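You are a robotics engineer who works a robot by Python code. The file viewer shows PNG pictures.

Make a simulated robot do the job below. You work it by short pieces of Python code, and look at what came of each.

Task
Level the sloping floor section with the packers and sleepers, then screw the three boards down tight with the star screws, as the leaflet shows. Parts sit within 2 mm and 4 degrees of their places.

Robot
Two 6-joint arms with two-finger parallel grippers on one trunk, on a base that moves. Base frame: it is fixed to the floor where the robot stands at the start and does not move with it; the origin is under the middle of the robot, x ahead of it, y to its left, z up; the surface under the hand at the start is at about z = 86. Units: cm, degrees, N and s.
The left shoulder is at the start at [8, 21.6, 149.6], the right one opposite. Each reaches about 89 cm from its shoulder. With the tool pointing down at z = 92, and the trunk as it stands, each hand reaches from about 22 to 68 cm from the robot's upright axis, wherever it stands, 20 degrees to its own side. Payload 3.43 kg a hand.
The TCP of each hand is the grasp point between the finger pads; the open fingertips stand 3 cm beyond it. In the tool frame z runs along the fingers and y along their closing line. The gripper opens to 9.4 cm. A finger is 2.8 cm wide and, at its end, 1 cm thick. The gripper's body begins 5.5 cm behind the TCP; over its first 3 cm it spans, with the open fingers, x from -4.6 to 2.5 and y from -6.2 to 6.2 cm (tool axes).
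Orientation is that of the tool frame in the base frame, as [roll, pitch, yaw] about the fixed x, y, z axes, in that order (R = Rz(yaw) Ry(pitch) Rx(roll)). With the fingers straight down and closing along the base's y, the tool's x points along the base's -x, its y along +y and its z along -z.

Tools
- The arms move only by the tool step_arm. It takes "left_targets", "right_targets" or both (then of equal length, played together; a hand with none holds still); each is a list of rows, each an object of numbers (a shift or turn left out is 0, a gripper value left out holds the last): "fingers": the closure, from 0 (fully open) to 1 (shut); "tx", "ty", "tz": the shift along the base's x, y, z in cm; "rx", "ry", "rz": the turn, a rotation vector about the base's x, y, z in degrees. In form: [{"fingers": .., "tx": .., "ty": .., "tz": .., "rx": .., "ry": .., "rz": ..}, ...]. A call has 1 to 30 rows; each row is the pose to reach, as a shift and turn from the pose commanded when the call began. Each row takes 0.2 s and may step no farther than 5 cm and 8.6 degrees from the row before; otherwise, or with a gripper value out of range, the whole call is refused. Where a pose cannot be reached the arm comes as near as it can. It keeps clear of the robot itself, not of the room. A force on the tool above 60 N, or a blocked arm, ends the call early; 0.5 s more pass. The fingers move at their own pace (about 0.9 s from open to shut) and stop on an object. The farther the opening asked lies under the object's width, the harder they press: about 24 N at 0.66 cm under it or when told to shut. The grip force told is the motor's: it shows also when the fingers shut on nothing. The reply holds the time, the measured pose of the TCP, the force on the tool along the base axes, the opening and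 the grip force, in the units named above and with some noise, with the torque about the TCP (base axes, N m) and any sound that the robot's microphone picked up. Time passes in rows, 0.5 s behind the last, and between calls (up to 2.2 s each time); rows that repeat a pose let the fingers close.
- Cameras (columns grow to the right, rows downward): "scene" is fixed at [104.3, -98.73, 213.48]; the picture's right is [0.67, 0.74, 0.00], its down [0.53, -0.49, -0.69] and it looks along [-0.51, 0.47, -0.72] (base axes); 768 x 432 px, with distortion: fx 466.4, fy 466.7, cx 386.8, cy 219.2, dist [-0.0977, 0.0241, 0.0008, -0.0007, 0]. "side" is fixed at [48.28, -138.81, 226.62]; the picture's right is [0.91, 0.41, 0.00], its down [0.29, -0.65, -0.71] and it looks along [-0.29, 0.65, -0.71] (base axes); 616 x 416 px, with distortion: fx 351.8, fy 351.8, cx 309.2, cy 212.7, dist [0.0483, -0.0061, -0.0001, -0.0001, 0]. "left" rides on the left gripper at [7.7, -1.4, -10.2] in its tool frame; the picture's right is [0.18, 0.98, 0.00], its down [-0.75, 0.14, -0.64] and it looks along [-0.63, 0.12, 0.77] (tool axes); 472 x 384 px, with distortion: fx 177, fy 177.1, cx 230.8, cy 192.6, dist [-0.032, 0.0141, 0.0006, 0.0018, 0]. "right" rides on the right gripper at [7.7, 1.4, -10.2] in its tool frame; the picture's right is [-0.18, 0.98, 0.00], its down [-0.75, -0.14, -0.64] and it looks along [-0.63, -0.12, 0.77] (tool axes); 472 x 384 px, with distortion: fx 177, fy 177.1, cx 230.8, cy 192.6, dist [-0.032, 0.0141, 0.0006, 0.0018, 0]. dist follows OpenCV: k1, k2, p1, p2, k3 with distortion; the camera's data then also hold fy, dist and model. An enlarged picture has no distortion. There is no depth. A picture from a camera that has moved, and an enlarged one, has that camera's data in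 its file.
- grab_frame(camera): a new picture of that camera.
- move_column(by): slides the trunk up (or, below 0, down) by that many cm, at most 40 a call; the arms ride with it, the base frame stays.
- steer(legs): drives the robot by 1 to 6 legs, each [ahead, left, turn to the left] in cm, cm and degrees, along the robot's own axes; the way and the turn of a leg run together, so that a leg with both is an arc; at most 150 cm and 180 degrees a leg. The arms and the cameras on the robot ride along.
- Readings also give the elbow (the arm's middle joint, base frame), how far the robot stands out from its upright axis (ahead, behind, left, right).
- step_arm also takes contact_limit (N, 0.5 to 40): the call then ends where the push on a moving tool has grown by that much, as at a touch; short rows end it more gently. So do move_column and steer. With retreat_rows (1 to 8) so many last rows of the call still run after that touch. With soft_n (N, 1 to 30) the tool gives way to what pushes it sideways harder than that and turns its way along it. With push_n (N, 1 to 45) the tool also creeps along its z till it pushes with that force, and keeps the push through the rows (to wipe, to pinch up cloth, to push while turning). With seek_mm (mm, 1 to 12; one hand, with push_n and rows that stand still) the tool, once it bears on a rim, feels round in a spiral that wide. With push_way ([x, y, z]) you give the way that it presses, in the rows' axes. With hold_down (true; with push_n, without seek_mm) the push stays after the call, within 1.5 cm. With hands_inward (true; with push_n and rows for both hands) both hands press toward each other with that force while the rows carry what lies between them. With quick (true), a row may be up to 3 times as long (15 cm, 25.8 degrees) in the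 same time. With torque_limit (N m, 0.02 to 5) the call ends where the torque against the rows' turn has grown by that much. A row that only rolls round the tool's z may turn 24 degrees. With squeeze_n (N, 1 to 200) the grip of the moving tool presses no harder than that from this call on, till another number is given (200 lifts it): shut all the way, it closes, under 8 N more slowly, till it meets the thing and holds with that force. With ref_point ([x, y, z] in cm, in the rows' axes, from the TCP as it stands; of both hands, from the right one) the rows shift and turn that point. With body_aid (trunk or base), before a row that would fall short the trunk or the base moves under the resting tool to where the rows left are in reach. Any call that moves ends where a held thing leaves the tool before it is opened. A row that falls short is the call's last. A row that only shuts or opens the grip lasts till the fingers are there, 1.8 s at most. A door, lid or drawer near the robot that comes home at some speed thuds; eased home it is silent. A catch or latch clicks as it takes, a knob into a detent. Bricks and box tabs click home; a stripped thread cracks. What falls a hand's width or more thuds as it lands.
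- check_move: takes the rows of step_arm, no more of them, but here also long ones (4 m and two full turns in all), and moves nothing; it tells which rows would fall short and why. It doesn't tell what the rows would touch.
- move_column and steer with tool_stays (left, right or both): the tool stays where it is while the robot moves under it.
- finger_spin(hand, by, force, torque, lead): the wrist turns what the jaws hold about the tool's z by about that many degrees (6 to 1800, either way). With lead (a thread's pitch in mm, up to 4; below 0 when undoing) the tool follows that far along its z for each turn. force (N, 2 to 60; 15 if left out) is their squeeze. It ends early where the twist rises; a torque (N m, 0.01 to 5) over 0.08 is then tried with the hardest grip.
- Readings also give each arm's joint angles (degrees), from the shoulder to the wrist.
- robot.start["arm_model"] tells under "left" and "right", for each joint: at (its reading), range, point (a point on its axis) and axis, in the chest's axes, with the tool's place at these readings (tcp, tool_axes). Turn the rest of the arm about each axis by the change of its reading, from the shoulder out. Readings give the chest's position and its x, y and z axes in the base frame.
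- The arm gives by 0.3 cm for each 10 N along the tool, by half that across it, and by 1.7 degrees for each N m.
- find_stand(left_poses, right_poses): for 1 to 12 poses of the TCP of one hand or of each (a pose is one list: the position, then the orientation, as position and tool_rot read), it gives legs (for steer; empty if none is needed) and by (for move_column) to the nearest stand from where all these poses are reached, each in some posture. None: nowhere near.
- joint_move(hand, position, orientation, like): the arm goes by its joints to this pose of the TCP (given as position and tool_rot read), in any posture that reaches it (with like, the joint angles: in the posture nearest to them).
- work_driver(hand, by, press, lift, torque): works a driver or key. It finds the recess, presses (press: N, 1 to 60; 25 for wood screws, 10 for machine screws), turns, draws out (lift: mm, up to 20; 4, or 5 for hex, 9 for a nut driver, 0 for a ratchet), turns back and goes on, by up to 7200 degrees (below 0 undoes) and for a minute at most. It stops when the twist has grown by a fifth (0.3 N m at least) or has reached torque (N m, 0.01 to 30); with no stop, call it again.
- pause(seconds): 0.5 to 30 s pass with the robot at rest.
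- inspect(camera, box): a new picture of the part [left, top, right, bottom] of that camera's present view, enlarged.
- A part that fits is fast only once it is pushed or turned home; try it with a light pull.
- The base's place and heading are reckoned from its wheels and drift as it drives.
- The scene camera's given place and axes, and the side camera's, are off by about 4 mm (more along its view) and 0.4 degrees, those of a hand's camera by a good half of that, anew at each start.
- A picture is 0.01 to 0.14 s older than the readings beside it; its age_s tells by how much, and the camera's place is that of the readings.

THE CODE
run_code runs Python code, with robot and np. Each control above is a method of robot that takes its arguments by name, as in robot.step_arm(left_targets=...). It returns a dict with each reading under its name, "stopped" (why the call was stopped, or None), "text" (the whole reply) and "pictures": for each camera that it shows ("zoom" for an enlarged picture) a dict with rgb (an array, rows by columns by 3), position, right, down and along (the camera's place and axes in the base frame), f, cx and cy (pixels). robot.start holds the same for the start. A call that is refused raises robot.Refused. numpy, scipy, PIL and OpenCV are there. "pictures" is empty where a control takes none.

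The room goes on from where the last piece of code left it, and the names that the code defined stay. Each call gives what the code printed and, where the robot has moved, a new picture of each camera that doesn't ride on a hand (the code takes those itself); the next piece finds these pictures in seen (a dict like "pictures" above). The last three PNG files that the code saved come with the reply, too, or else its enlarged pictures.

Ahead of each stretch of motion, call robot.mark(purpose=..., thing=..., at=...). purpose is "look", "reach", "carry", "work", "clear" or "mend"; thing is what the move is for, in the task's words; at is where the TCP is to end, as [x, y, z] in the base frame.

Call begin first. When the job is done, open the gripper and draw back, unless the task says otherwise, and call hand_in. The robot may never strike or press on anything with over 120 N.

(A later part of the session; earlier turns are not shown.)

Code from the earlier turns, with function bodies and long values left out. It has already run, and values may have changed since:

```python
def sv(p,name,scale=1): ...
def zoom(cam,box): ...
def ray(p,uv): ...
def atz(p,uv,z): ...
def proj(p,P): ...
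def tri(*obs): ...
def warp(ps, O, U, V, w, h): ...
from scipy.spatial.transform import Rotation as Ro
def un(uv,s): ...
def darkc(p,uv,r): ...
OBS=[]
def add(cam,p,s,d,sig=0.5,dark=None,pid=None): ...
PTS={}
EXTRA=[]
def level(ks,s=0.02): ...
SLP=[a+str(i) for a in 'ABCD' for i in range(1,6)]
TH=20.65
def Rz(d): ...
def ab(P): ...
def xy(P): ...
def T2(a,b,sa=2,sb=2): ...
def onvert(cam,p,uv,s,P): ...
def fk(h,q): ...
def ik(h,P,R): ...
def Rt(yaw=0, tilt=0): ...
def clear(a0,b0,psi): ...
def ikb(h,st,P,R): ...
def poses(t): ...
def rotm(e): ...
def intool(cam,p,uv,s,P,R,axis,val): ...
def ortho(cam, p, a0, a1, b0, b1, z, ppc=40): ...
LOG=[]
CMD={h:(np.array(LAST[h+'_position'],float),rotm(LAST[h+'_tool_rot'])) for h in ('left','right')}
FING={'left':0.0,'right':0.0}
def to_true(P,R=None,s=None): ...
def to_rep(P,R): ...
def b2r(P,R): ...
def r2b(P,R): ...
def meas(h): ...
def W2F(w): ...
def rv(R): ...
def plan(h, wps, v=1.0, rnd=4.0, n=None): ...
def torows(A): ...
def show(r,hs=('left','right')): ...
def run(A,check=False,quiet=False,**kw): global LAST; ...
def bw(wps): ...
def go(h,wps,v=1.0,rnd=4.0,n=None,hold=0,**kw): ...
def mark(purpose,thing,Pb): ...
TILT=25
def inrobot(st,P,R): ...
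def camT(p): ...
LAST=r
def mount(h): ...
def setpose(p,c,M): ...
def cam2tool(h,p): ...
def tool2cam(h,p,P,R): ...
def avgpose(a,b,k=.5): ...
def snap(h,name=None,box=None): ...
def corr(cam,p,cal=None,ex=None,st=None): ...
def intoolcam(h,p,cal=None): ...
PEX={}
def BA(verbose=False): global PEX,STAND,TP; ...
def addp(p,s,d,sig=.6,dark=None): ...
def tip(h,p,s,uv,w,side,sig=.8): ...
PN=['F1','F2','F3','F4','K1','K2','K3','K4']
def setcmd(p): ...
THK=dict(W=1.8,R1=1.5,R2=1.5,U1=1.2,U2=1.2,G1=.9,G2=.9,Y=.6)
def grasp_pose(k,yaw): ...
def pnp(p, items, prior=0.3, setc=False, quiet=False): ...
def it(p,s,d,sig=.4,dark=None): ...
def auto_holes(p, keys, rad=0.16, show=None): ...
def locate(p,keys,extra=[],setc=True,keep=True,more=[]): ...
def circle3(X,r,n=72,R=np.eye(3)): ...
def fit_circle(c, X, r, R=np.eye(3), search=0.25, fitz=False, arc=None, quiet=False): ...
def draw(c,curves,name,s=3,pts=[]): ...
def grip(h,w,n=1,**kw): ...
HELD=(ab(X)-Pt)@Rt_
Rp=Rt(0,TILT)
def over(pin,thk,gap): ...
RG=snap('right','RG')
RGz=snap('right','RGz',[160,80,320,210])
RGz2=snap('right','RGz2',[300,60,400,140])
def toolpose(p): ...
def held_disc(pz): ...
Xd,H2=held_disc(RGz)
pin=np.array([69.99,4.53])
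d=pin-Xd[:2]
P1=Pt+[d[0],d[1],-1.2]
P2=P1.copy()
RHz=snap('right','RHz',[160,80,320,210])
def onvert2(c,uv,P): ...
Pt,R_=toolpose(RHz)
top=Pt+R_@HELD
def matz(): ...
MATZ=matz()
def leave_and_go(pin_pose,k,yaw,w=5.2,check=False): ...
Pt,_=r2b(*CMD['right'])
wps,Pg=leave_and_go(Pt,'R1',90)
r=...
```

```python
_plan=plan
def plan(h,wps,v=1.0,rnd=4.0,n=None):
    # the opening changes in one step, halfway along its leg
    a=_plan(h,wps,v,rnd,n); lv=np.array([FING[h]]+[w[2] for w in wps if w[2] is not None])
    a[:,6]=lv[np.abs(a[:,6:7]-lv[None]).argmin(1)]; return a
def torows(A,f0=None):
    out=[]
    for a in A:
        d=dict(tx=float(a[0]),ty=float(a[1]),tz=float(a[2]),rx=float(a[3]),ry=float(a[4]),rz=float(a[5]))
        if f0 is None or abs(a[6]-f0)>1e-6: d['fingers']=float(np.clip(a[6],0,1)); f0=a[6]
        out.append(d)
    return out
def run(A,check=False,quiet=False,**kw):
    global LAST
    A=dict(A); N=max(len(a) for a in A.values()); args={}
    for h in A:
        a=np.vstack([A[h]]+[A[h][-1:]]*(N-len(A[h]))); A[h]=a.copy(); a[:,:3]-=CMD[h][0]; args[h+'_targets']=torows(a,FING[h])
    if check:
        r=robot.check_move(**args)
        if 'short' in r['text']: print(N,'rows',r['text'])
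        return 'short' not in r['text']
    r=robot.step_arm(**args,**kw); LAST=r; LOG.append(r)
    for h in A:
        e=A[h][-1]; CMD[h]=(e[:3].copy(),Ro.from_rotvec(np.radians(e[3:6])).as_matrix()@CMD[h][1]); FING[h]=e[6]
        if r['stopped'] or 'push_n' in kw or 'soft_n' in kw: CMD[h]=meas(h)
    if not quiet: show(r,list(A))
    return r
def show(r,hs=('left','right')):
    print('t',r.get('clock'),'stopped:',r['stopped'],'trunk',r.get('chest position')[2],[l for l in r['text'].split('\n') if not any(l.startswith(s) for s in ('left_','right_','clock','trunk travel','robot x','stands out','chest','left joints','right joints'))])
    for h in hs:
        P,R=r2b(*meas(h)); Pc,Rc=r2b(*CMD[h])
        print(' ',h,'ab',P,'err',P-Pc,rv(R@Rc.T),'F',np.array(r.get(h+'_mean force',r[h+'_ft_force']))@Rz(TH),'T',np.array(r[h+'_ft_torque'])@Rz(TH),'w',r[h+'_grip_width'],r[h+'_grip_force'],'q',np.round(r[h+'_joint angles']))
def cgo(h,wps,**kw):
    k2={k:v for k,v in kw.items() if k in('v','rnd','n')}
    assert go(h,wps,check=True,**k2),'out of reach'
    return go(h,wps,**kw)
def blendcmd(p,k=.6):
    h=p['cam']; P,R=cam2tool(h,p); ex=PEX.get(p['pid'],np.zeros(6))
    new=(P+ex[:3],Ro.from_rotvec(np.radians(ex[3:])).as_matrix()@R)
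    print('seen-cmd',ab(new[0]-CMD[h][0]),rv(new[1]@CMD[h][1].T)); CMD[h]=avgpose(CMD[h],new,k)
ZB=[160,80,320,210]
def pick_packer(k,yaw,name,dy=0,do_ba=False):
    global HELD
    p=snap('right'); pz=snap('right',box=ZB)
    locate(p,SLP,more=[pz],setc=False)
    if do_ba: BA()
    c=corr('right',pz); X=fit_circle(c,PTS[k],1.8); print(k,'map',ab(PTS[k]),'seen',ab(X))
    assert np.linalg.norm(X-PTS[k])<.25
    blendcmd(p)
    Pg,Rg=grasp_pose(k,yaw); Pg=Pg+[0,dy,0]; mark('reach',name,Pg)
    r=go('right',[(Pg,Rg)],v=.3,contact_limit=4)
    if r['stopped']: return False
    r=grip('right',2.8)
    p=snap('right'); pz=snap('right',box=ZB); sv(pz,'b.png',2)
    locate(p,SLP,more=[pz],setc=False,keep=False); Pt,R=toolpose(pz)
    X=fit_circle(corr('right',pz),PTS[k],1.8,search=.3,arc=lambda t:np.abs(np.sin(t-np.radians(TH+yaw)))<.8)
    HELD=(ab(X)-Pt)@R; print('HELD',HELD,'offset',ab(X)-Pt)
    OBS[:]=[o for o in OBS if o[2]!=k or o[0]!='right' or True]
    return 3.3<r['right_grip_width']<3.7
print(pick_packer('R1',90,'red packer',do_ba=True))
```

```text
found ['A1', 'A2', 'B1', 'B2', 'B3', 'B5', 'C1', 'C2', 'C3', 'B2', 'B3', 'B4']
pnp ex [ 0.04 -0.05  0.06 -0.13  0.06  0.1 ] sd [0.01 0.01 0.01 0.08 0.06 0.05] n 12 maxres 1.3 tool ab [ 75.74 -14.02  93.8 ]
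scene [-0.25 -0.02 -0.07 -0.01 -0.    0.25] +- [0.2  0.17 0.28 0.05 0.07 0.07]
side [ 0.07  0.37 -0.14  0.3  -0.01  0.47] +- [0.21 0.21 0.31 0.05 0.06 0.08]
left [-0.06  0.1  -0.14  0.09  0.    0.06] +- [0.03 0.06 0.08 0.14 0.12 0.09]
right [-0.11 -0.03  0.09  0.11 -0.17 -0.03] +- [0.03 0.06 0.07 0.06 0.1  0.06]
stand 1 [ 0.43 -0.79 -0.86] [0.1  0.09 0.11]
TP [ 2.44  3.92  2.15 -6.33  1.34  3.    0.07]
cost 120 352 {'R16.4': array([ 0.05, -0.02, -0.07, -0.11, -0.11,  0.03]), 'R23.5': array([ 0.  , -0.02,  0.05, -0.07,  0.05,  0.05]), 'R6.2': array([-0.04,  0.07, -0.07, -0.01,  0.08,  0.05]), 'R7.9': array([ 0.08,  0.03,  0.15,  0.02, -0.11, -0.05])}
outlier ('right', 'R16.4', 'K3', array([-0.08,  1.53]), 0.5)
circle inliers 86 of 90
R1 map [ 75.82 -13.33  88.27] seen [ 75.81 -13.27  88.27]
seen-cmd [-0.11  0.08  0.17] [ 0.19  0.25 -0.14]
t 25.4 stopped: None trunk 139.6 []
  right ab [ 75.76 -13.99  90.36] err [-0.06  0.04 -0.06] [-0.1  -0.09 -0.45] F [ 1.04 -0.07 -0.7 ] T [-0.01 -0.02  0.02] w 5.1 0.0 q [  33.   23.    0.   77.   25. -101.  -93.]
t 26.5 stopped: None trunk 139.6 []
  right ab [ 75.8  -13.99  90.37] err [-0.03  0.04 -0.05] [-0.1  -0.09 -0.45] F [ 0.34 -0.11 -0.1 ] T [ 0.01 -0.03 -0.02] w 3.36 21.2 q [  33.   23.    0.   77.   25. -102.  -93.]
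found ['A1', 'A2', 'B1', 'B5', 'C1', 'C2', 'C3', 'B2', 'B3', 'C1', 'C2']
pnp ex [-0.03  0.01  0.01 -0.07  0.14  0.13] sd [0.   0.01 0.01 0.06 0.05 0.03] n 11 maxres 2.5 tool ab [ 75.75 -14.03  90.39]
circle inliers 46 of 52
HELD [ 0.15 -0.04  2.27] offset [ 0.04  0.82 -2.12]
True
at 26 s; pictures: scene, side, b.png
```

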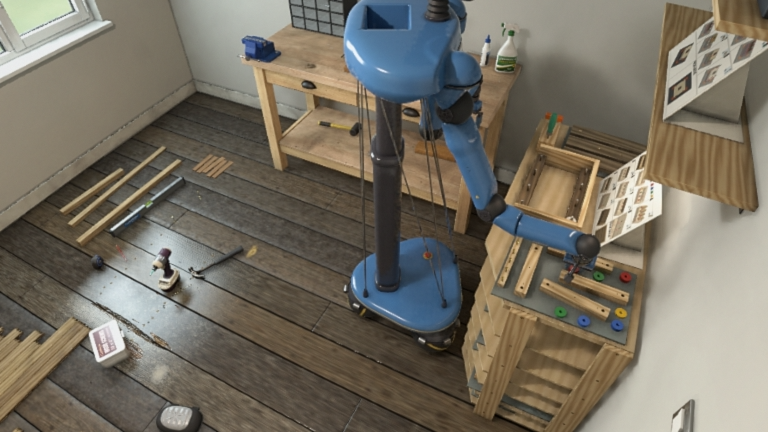

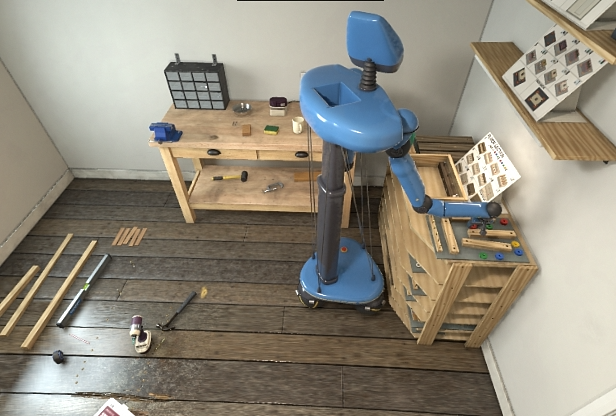

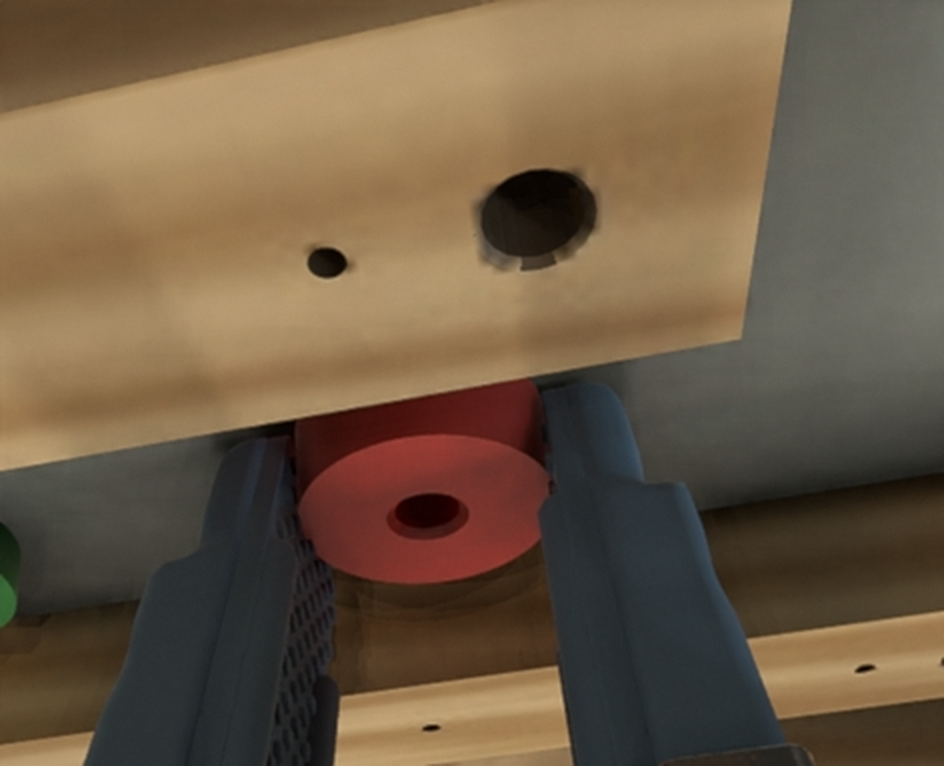

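```python
OBS[:]=[o for o in OBS if not(o[2]=='K3' and o[1] is RG)]
PINZ=94.25; PACKTOP=92.25
PIN={}
for i in range(4):
    PIN['K%d'%(4-i)]=np.array([69.95,4.53+9.99*i]); PIN['F%d'%(4-i)]=np.array([51.2,4.53+9.99*i])
Rp=Rt(0,TILT)
def over(pin,thk,gap): return np.array([*PIN[pin],PINZ+gap+thk])-Rp@HELD
def carry_packer(k,pin,yaw,name,gap=2.3):
    Pt,R=r2b(*CMD['right']); Pa=over(pin,THK[k],gap)
    t=(-7-Pt[1])/(Pa[1]-Pt[1]); mid=np.array([Pt[0]+(Pa[0]-Pt[0])*t,-7,100.6])
    wps=[(Pt+[0,0,5.0],R),(mid,Rt(yaw*.5,TILT))]
    if Pa[1]>8: t=(5-Pt[1])/(Pa[1]-Pt[1]); wps.append(([Pt[0]+(Pa[0]-Pt[0])*t,5,100.8],Rt(yaw*.2,TILT)))
    wps.append((Pa,Rp))
    mark('carry',name,over(pin,THK[k],PACKTOP-THK[k]-PINZ))
    r=cgo('right',wps,v=.9,rnd=3)
    return look_pin(k,pin)
def look_pin(k,pin):
    global PZ,XD,XP
    p=snap('right'); PZ=snap('right',box=[185,105,280,185]); sv(p,'a.png',2)
    # pose: mean of the readings and the command
    P,R=cam2tool('right',p); Pc,Rc=CMD['right']; PEX[p['pid']]=np.r_[(Pc-P)*.4,rv(Rc@R.T)*.4]
    c=corr('right',PZ); Pt,R=toolpose(PZ)
    XD=fit_circle(c,xy(Pt+R@HELD),1.8,arc=lambda t:np.abs(np.sin(t-np.radians(TH)))<.8)
    XP=fit_circle(c,xy([*PIN[pin],PINZ-.17]),.39,search=.22)
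    print('disc',ab(XD),'in hand',(ab(XD)-Pt)@R-HELD,'pin',ab(XP),'map',PIN[pin],'shift',(ab(XP)-ab(XD))[:2])
    Z=np.array([0,0,1.])
    draw(c,[(circle3(XD,1.8),(0,255,0)),(circle3(XD-THK[k]*Z,1.8),(0,160,0)),(circle3(XD,.55),(0,255,0)),(circle3(XP,.39),(255,255,0)),(circle3(XP+.17*Z,.2),(255,0,255)),(circle3(XP*[1,1,0]+(PACKTOP-THK[k])*Z,.39),(255,255,0))],'b.png',2)
carry_packer('R1','K3',90,'red packer')
```

```text
t 30.0 stopped: None trunk 139.6 []
  right ab [ 69.22  14.63 100.22] err [0.09 0.08 0.05] [0.18 0.1  0.08] F [ 0.21 -0.29  0.6 ] T [0.01 0.01 0.  ] w 3.36 20.7 q [ -17.   20.    0.   99.  -17. -100.   37.]
circle inliers 49 of 54
circle inliers 77 of 90
disc [70.02 14.59 98.1 ] in hand [-0.01  0.02  0.  ] pin [69.91 14.59 94.08] map [69.95 14.52] shift [-0.11  0.  ]
at 30 s; pictures: scene, side, a.png, b.png
```

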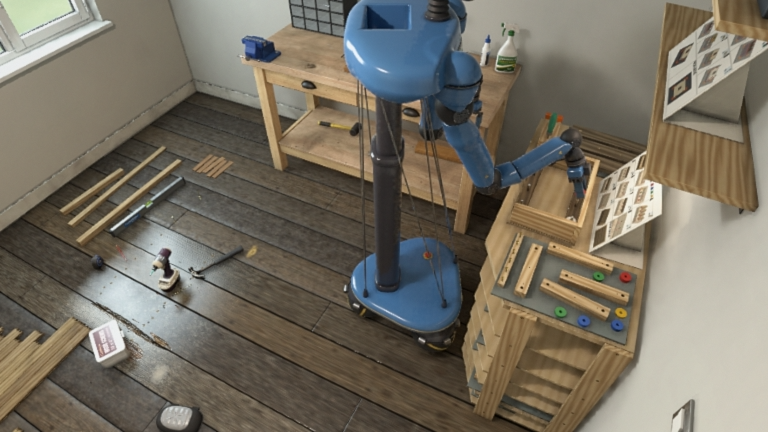

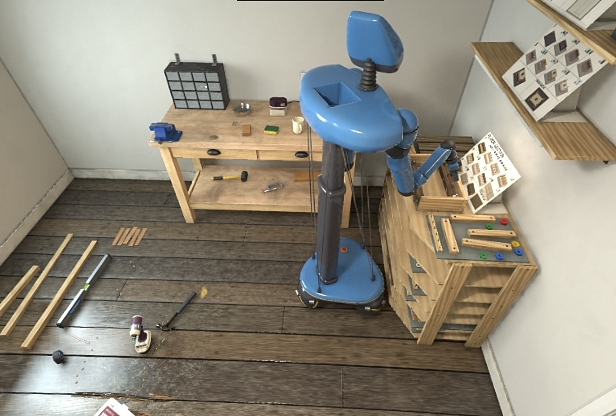

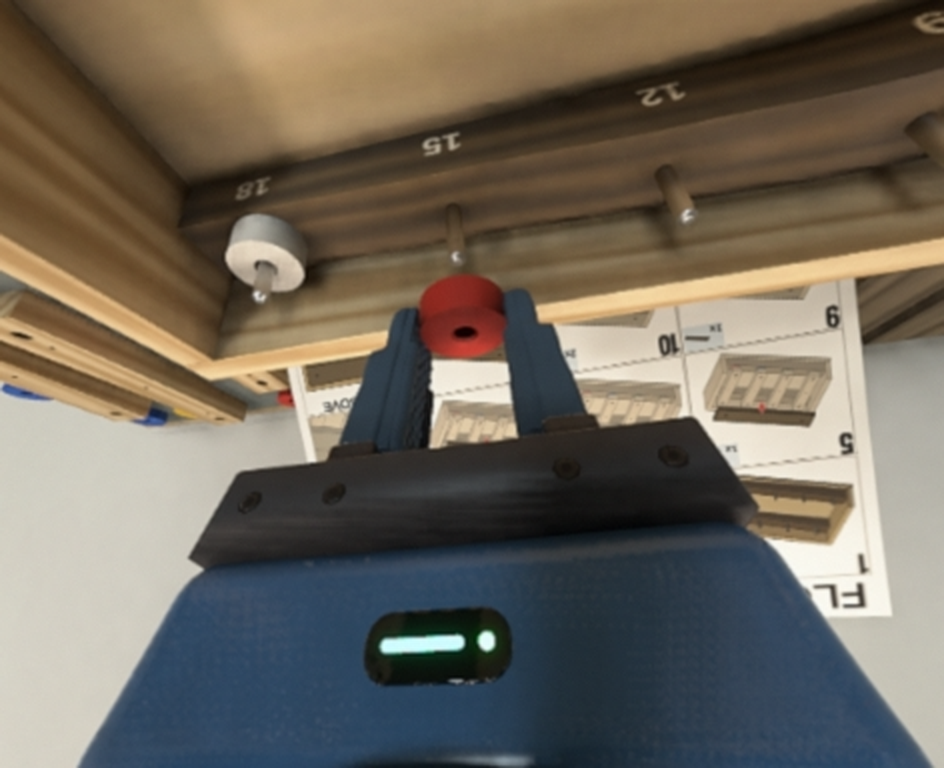

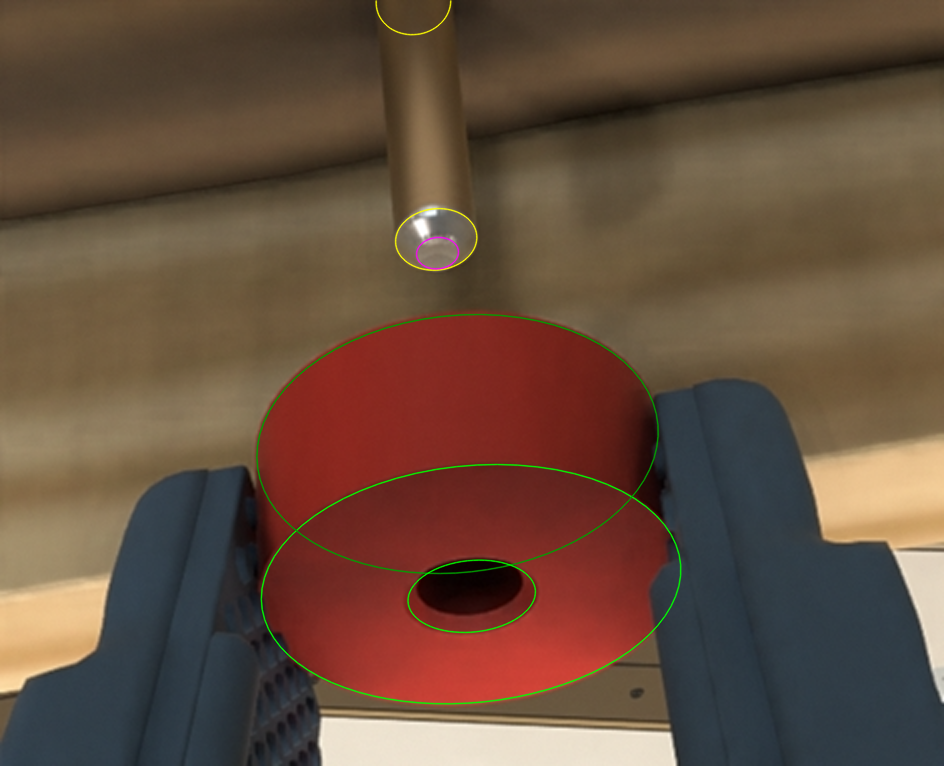

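```python
def place_packer(k,pin,name,shift,w=4.4):
    Pt,R=r2b(*CMD['right']); Ps,_=toolpose(PZ)
    P1=Pt+[shift[0],shift[1],-1.0]; P2=P1.copy(); P2[2]=Ps[2]-(XD[2]-(PACKTOP+.03))
    mark('carry',name,P2)
    r=go('right',[(P1,Rp),(P2,Rp)],v=.3,rnd=.5,contact_limit=8)
    pz=snap('right',box=[185,105,280,200]); sv(pz,'c.png',1.5)
    z=toolpose(pz)[0][2]; print('above seat',round(z-P2[2],2))
    if z-P2[2]>.35: return False
    mark('clear',name,P2+[0,0,6]); grip('right',w); return True
def fetch(k,yaw,name,w,dy=0):
    Pt,_=r2b(*CMD['right']); wps,Pg=leave_and_go(Pt,k,yaw,w)
    wps[-1]=(wps[-1][0]+[0,dy,0],wps[-1][1])
    if Pt[1]>10:
        t=(Pt[1]-4)/(Pt[1]-Pg[1]); wps.insert(1,([Pt[0]+(Pg[0]-Pt[0])*t,4,100.6],Rt(yaw*.35,TILT)))
    mark('reach',name,Pg); cgo('right',wps,v=.9,rnd=3)
if place_packer('R1','K3','red packer',(-.05,0)):
    fetch('U1',-7,'blue packer',None if True else 0)
    p=snap('right'); sv(p,'a.png',2)
```

```text
t 32.7 stopped: None trunk 139.6 []
  right ab [69.37 14.5  94.22] err [ 0.3  -0.06 -0.18] [ 0.09 -0.   -0.06] F [ 2.78 -1.69  0.1 ] T [-0.02 -0.03 -0.04] w 3.36 21.0 q [-17.  17.   0.  92. -16. -90.  40.]
above seat -0.15
t 33.4 stopped: None trunk 139.6 []
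  right ab [69.02 14.57 94.38] err [-0.06  0.02 -0.02] [-0.    0.1   0.09] F [ 1.55 -0.1  -0.33] T [ 0.03 -0.06 -0.04] w 4.36 0.0 q [-17.  17.   0.  92. -16. -90.  40.]
t 37.1 stopped: None trunk 139.6 []
  right ab [ 82.7  -32.75  93.55] err [0.29 0.2  0.03] [0.01 0.1  0.09] F [-0.42  0.59 -0.4 ] T [ 0.01  0.04 -0.03] w 4.36 0.0 q [ 44.  24.   0.  80.   5. -80. -11.]
at 37 s; pictures: scene, side, c.png, a.png
```

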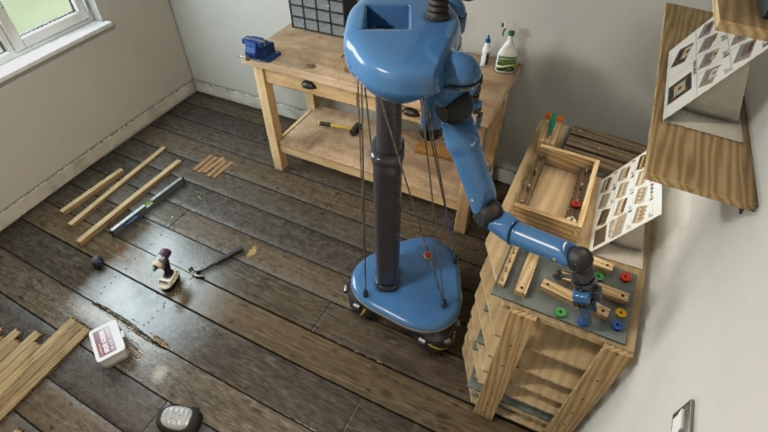

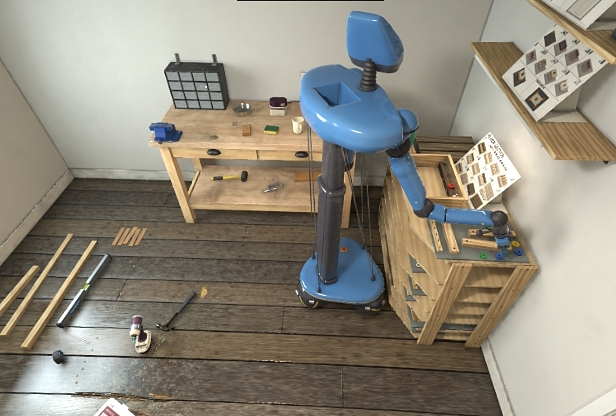

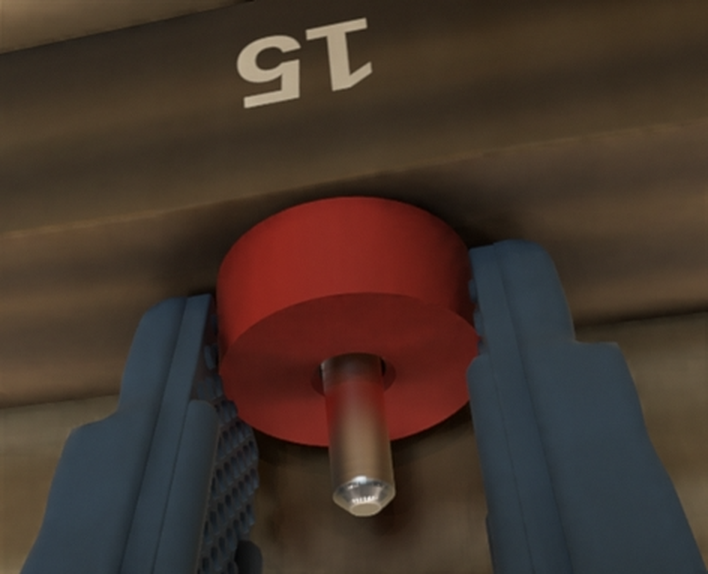

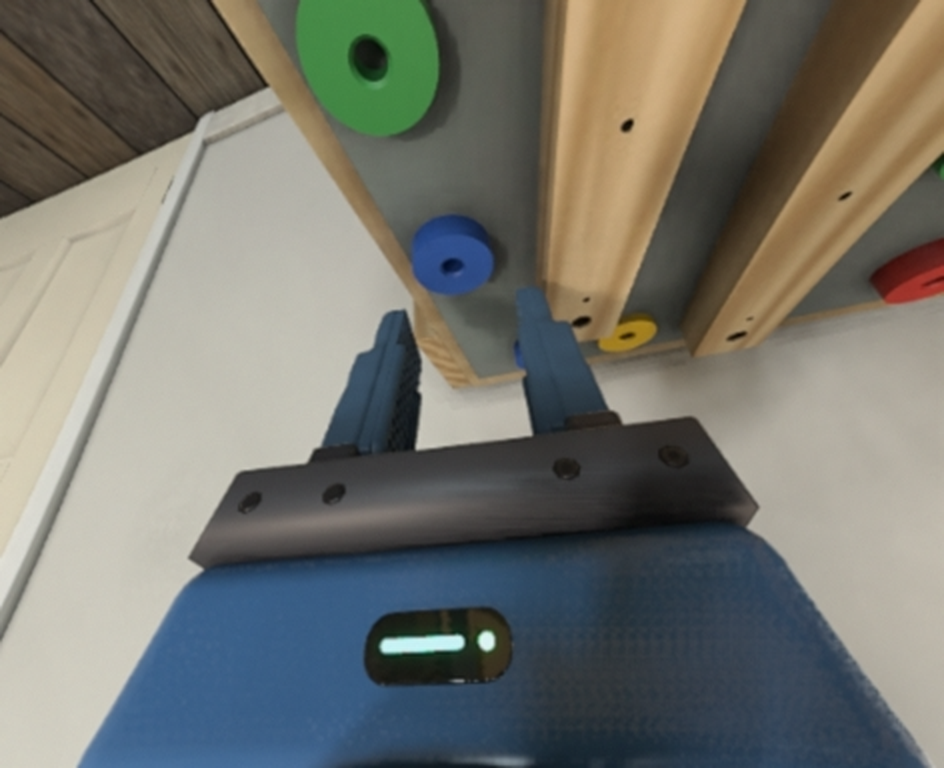

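```python
if pick_packer('U1',-7,'blue packer'): carry_packer('U1','K2',-7,'blue packer')
```

```text
found ['C3', 'C5', 'D3', 'D4', 'D5', 'D4', 'D5']
pnp ex [-0.15 -0.01  0.02  0.05  0.14 -0.04] sd [0.02 0.01 0.02 0.11 0.12 0.07] n 7 maxres 1.2 tool ab [ 82.56 -32.75  93.55]
circle inliers 86 of 90
U1 map [ 83.01 -33.02  87.95] seen [ 83.12 -33.06  87.95]
seen-cmd [0.15 0.2  0.03] [-0.01  0.23  0.08]
t 39.0 stopped: None trunk 139.6 []
  right ab [ 82.35 -32.95  90.29] err [-0.06 -0.   -0.03] [0.01 0.1  0.09] F [ 0.07 -0.67  0.4 ] T [-0.02  0.02  0.  ] w 4.36 0.1 q [ 44.  23.   0.  76.   5. -74. -12.]
t 40.2 stopped: None trunk 139.6 []
  right ab [ 82.38 -32.95  90.29] err [-0.03 -0.   -0.03] [0.01 0.1  0.09] F [-0.05  0.05 -0.06] T [ 0.03  0.04 -0.03] w 3.44 23.7 q [ 44.  23.   0.  76.   5. -74. -12.]
found ['C3', 'C5', 'D3', 'D5', 'D4', 'D5']
pnp ex [-0.06 -0.03  0.    0.01  0.19  0.  ] sd [0.02 0.01 0.02 0.1  0.11 0.07] n 6 maxres 1.1 tool ab [ 82.31 -32.96  90.33]
circle inliers 41 of 52
HELD [ 0.11 -0.02  2.57] offset [ 0.96 -0.14 -2.38]
t 44.1 stopped: None trunk 139.6 []
  right ab [68.78 24.22 99.88] err [-0.19 -0.31 -0.24] [-0.09  0.4  -0.45] F [-0.01  0.54 -0.5 ] T [0.01 0.02 0.02] w 3.44 23.4 q [-25.  30.   0.  81. -19. -95.  46.]
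circle inliers 49 of 54
circle inliers 51 of 90
disc [69.88 24.31 97.58] in hand [-0.01  0.    0.  ] pin [69.9  24.34 94.08] map [69.95 24.51] shift [0.02 0.03]
at 44 s; pictures: scene, side, a.png, b.png
```

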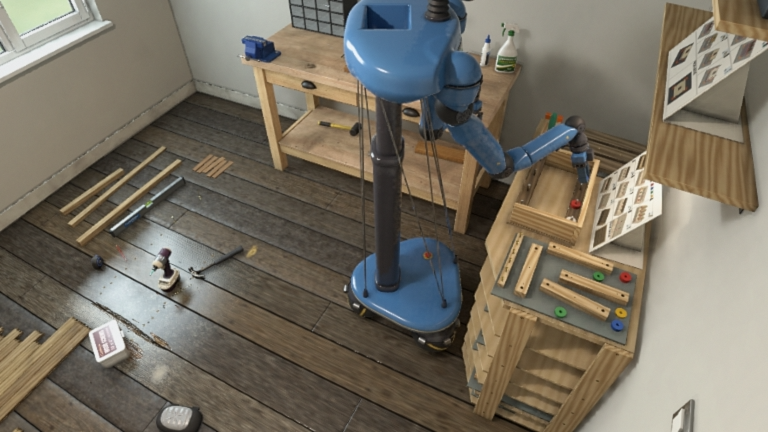

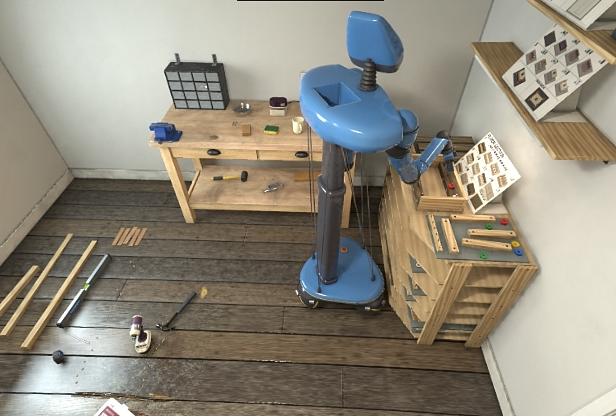

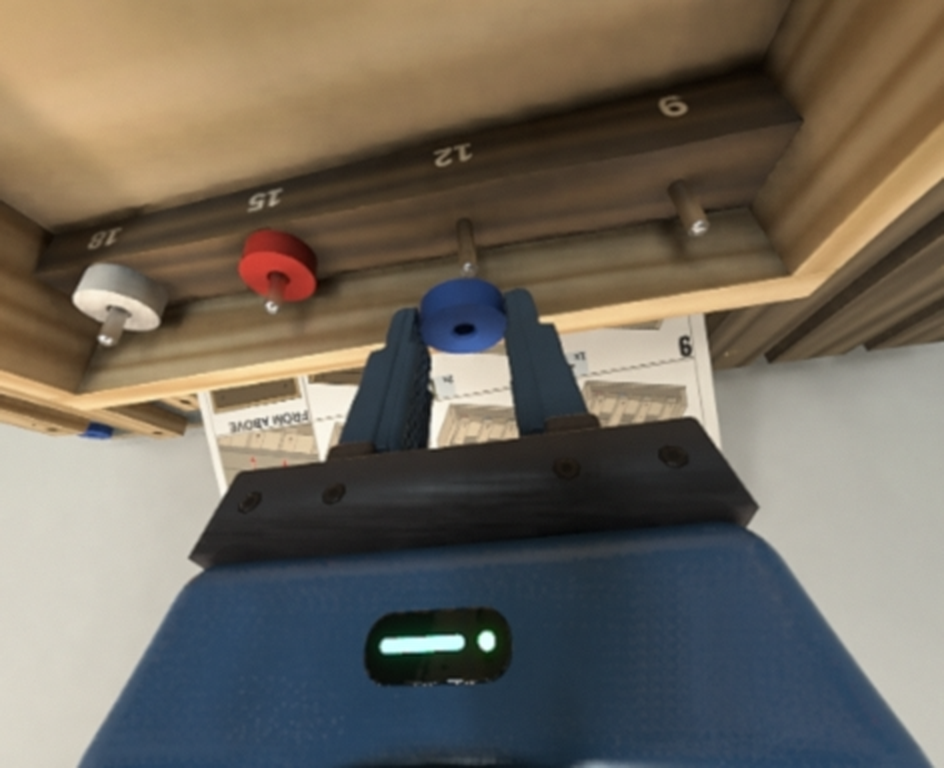

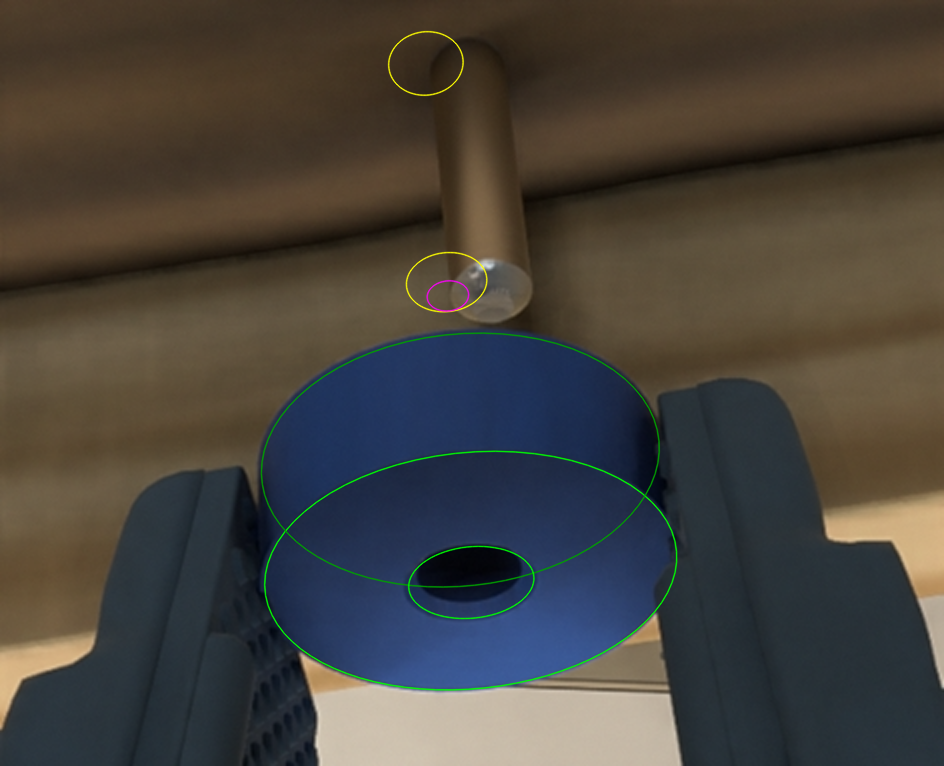

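```python
old=PZ
p=snap('right'); PZ=snap('right',box=[185,105,280,185]); print(cam2tool('right',old)[0],cam2tool('right',PZ)[0],np.abs(old['rgb'].astype(int)-PZ['rgb']).mean())
za=snap('right',box=[300,70,420,170]); zb=snap('right',box=[25,100,175,200])
sv(PZ,'a.png',2); sv(za,'b.png',2); sv(zb,'c.png',2)
```

```text
[55.12 47.65 99.85] [55.12 47.65 99.85] 5.043943886356596
at 44 s; pictures: a.png, b.png, c.png
```

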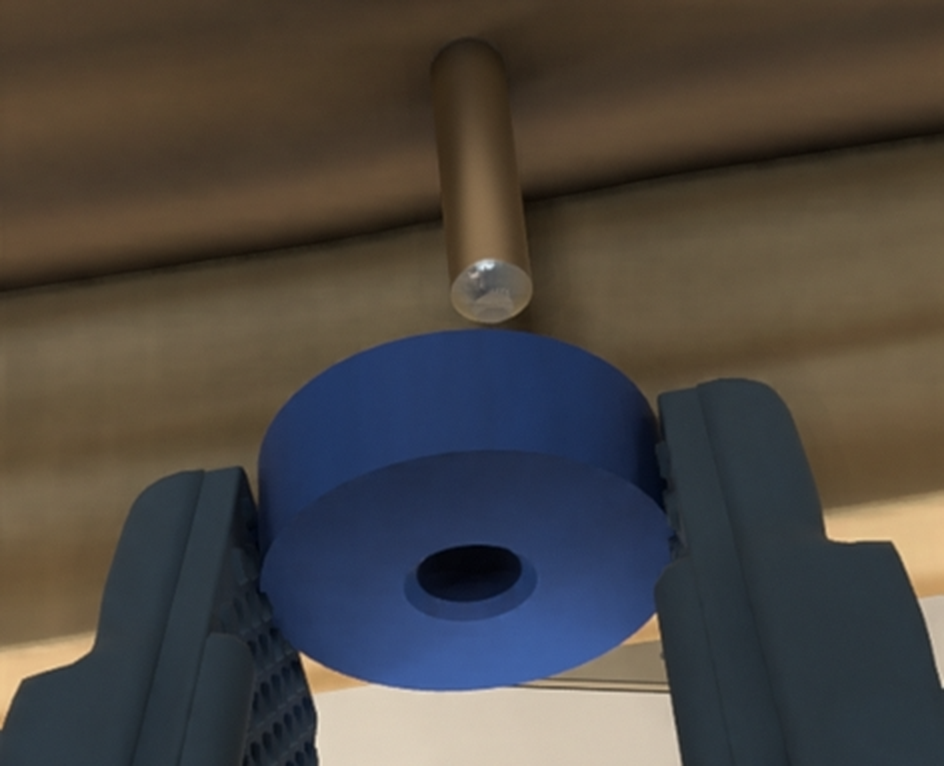

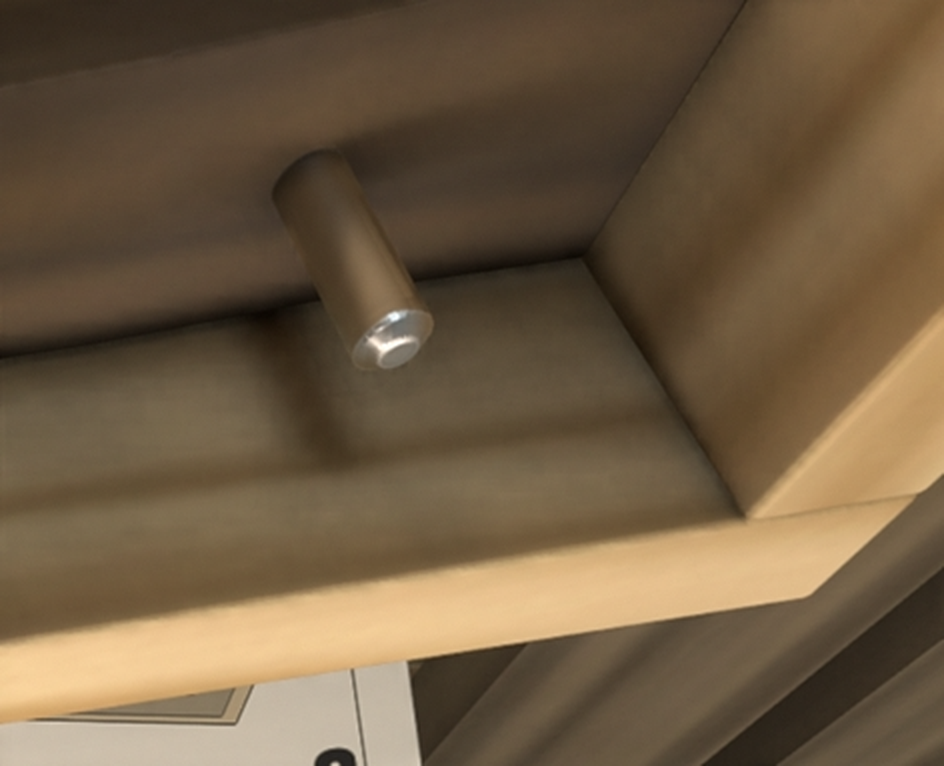

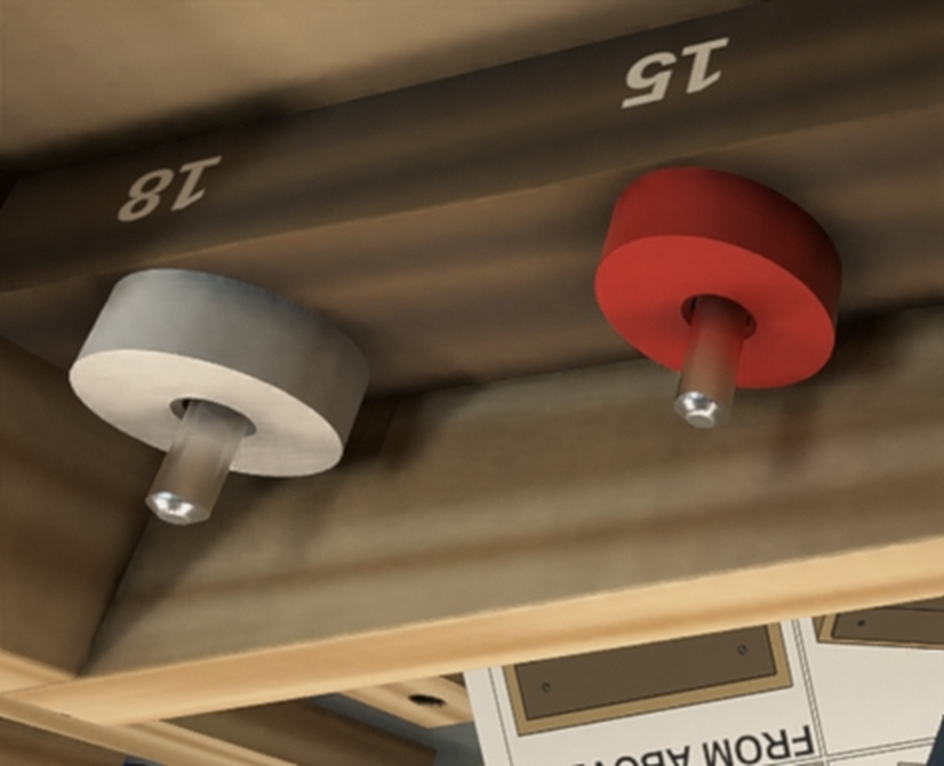

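```python
OBS[:]=[(o[0],o[1],o[2],o[3],o[4]*(3 if o[2] in PN and o[0] in('scene','side') else 1),o[5]) for o in OBS]
addp(PZ,2,dict(K2=(492,306)),1.0); addp(za,2,dict(K1=(398,353),frBL=(810,597)),.8); addp(zb,2,dict(K3=(702,420),K4=(175,517)),.7)
def grid(P):
    o=[]
    for r_ in 'FK':
        o+=list((P[r_+'1']-2*P[r_+'2']+P[r_+'3'])/.02)+list((P[r_+'2']-2*P[r_+'3']+P[r_+'4'])/.02)
    u=P['K1']-P['K4']; v=P['K4']-P['F4']
    return o+list((P['K1']-P['K4']-P['F1']+P['F4'])/.02)+[u@v/30/.02]
EXTRA.append(grid)
BA(PN+['frBL','frBR','frFL','frFR','A3','Y','U2','R2'])
c=corr('right',PZ); Pt,R=toolpose(PZ)
XD=fit_circle(c,xy(Pt+R@HELD),1.8,arc=lambda t:np.abs(np.sin(t-np.radians(TH)))<.8)
print('tool',Pt,'cmd',r2b(*CMD['right'])[0],'disc',ab(XD),'pin',ab(PTS['K2']),ab(atz(c,un((492,306),2),PTS['K2'][2])))
```

```text
scene [-0.28 -0.07 -0.15 -0.04 -0.01  0.24] +- [0.19 0.16 0.26 0.05 0.07 0.07]
side [ 0.05  0.33 -0.24  0.28 -0.02  0.44] +- [0.2  0.2  0.29 0.05 0.06 0.07]
left [-0.05  0.11 -0.14  0.1   0.01  0.07] +- [0.03 0.06 0.07 0.14 0.11 0.09]
right [-0.12 -0.02  0.08  0.12 -0.16 -0.03] +- [0.02 0.06 0.07 0.06 0.08 0.05]
stand 1 [ 0.4  -0.82 -0.83] [0.1  0.09 0.09]
TP [ 2.45  3.91  2.15 -6.34  1.34  3.    0.07]
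cost 122 390 {'R37.1': array([-0.11,  0.01,  0.01,  0.03,  0.06, -0.02]), 'R44.1': array([ 0.  , -0.08,  0.02,  0.01, -0.  , -0.01]), 'R6.2': array([-0.01,  0.08, -0.07, -0.  ,  0.06,  0.06]), 'R7.9': array([ 0.1 ,  0.04,  0.14,  0.02, -0.12, -0.05])}
A3 [ 61.65 -21.2   89.34] [0.1  0.07 0.08]
frBR [73.88 -1.21 95.84] [0.1  0.09 0.09]
R2 [92.93 -9.28 88.26] [0.12 0.12 0.1 ]
Y [ 93.63 -24.4   87.35] [0.12 0.12 0.11]
U2 [ 93.11 -29.97  87.95] [0.12 0.12 0.1 ]
K4 [69.92  4.56 94.25] [0.1  0.08 0.08]
K1 [69.92 34.51 94.26] [0.12 0.1  0.09]
K2 [69.92 24.52 94.26] [0.11 0.09 0.08]
K3 [69.93 14.54 94.26] [0.11 0.08 0.08]
frBL [73.86 40.49 95.84] [0.12 0.12 0.09]
F1 [51.18 34.5  94.26] [0.11 0.09 0.09]
F2 [51.18 24.52 94.26] [0.1  0.08 0.09]
F4 [51.18  4.55 94.26] [0.1  0.08 0.09]
frFL [49.25 40.43 95.91] [0.16 0.32 0.24]
frFR [49.31  0.35 95.97] [0.12 0.21 0.2 ]
F3 [51.18 14.53 94.26] [0.1  0.08 0.09]
circle inliers 52 of 54
tool [68.77 24.11 99.87] cmd [ 68.92  24.51 100.12] disc [69.75 24.08 97.49] pin [69.92 24.52 94.26] [69.91 24.51 94.26]
at 44 s; pictures: none, as the robot has not moved
```

```python
import inspect as _i
def _plan(h,wps,v=1.0,rnd=4.0,n=None):
    P0,R0=CMD[h]; f=FING[h]; pts=[np.r_[P0,0,0,0,f]]
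    for w in wps:
        f=f if w[2] is None else w[2]; pts.append(np.r_[w[0],rv(w[1]@R0.T),f])
    pts=np.array(pts); met=lambda d:np.maximum(np.linalg.norm(d[...,:3],axis=-1)/4.7,np.linalg.norm(d[...,3:6],axis=-1)/8.1)
    dense=[pts[0]]
    for i in range(1,len(pts)-1):
        a,b,c=pts[i-1:i+2]; ka=min(.5,rnd/4.7/max(met(b-a),1e-6)); kc=min(.5,rnd/4.7/max(met(c-b),1e-6))
        p=b+(a-b)*ka; q=b+(c-b)*kc
        for t in np.linspace(0,1,12): dense.append((1-t)**2*p+2*t*(1-t)*b+t*t*q)
    dense.append(pts[-1]); dense=np.array(dense)
    s=np.r_[0,np.cumsum(met(np.diff(dense,axis=0))+1e-9)]
    def prof(N):
        k=np.arange(N); return np.minimum(1,np.minimum((k+1)/2.8,(N-k-.6)/3.2))
    N=1
    while prof(N).sum()*v<s[-1]: N+=1
    if n: N=max(N,n)
    ss=np.cumsum(prof(N)); ss*=s[-1]/ss[-1]
    return np.stack([np.interp(ss,s,dense[:,j]) for j in range(7)],1)
for k in PN: PIN[k]=ab(PTS[k])[:2]
PINZ=94.26; MATZ=np.mean([PTS[k][2]-THK[k] for k in ('R2','G1','G2','U2','Y')]); print(MATZ)
blendcmd(PZ,.7)
Pt,_=r2b(*CMD['right']); sh=PIN['K2']+[.05,0]-(Pt+Rp@HELD)[:2]; print(sh)
if place_packer('U1','K2','blue packer',sh):
    fetch('G2',0,'green packer',None)
    p=snap('right'); sv(p,'a.png',2)
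```

```text
86.75654640338455
seen-cmd [-0.14 -0.4  -0.25] [-0.21  0.31 -0.39]
[0.17 0.31]
t 46.7 stopped: None trunk 139.6 []
  right ab [69.09 24.69 94.85] err [0.1  0.14 0.19] [ 0.   -0.3   0.12] F [ 0.59 -4.39  1.8 ] T [-0.14 -0.08 -0.02] w 3.44 23.4 q [-25.  30.   0.  73. -19. -86.  49.]
above seat 0.22
t 48.3 stopped: None trunk 139.6 []
  right ab [69.13 24.68 94.84] err [0.14 0.14 0.18] [ 0.   -0.3   0.12] F [-0.09  0.    0.03] T [-0.03 -0.01 -0.02] w 4.42 0.1 q [-25.  30.   0.  74. -19. -86.  49.]
t 52.6 stopped: None trunk 139.6 []
  right ab [ 74.98 -32.6   93.5 ] err [-0.    0.29  0.05] [ 0.   -0.3   0.12] F [0.29 0.21 0.6 ] T [-0.01  0.   -0.04] w 4.42 0.0 q [ 48.  13.   0.  96.  10. -86. -22.]
at 53 s; pictures: scene, side, c.png, a.png
```

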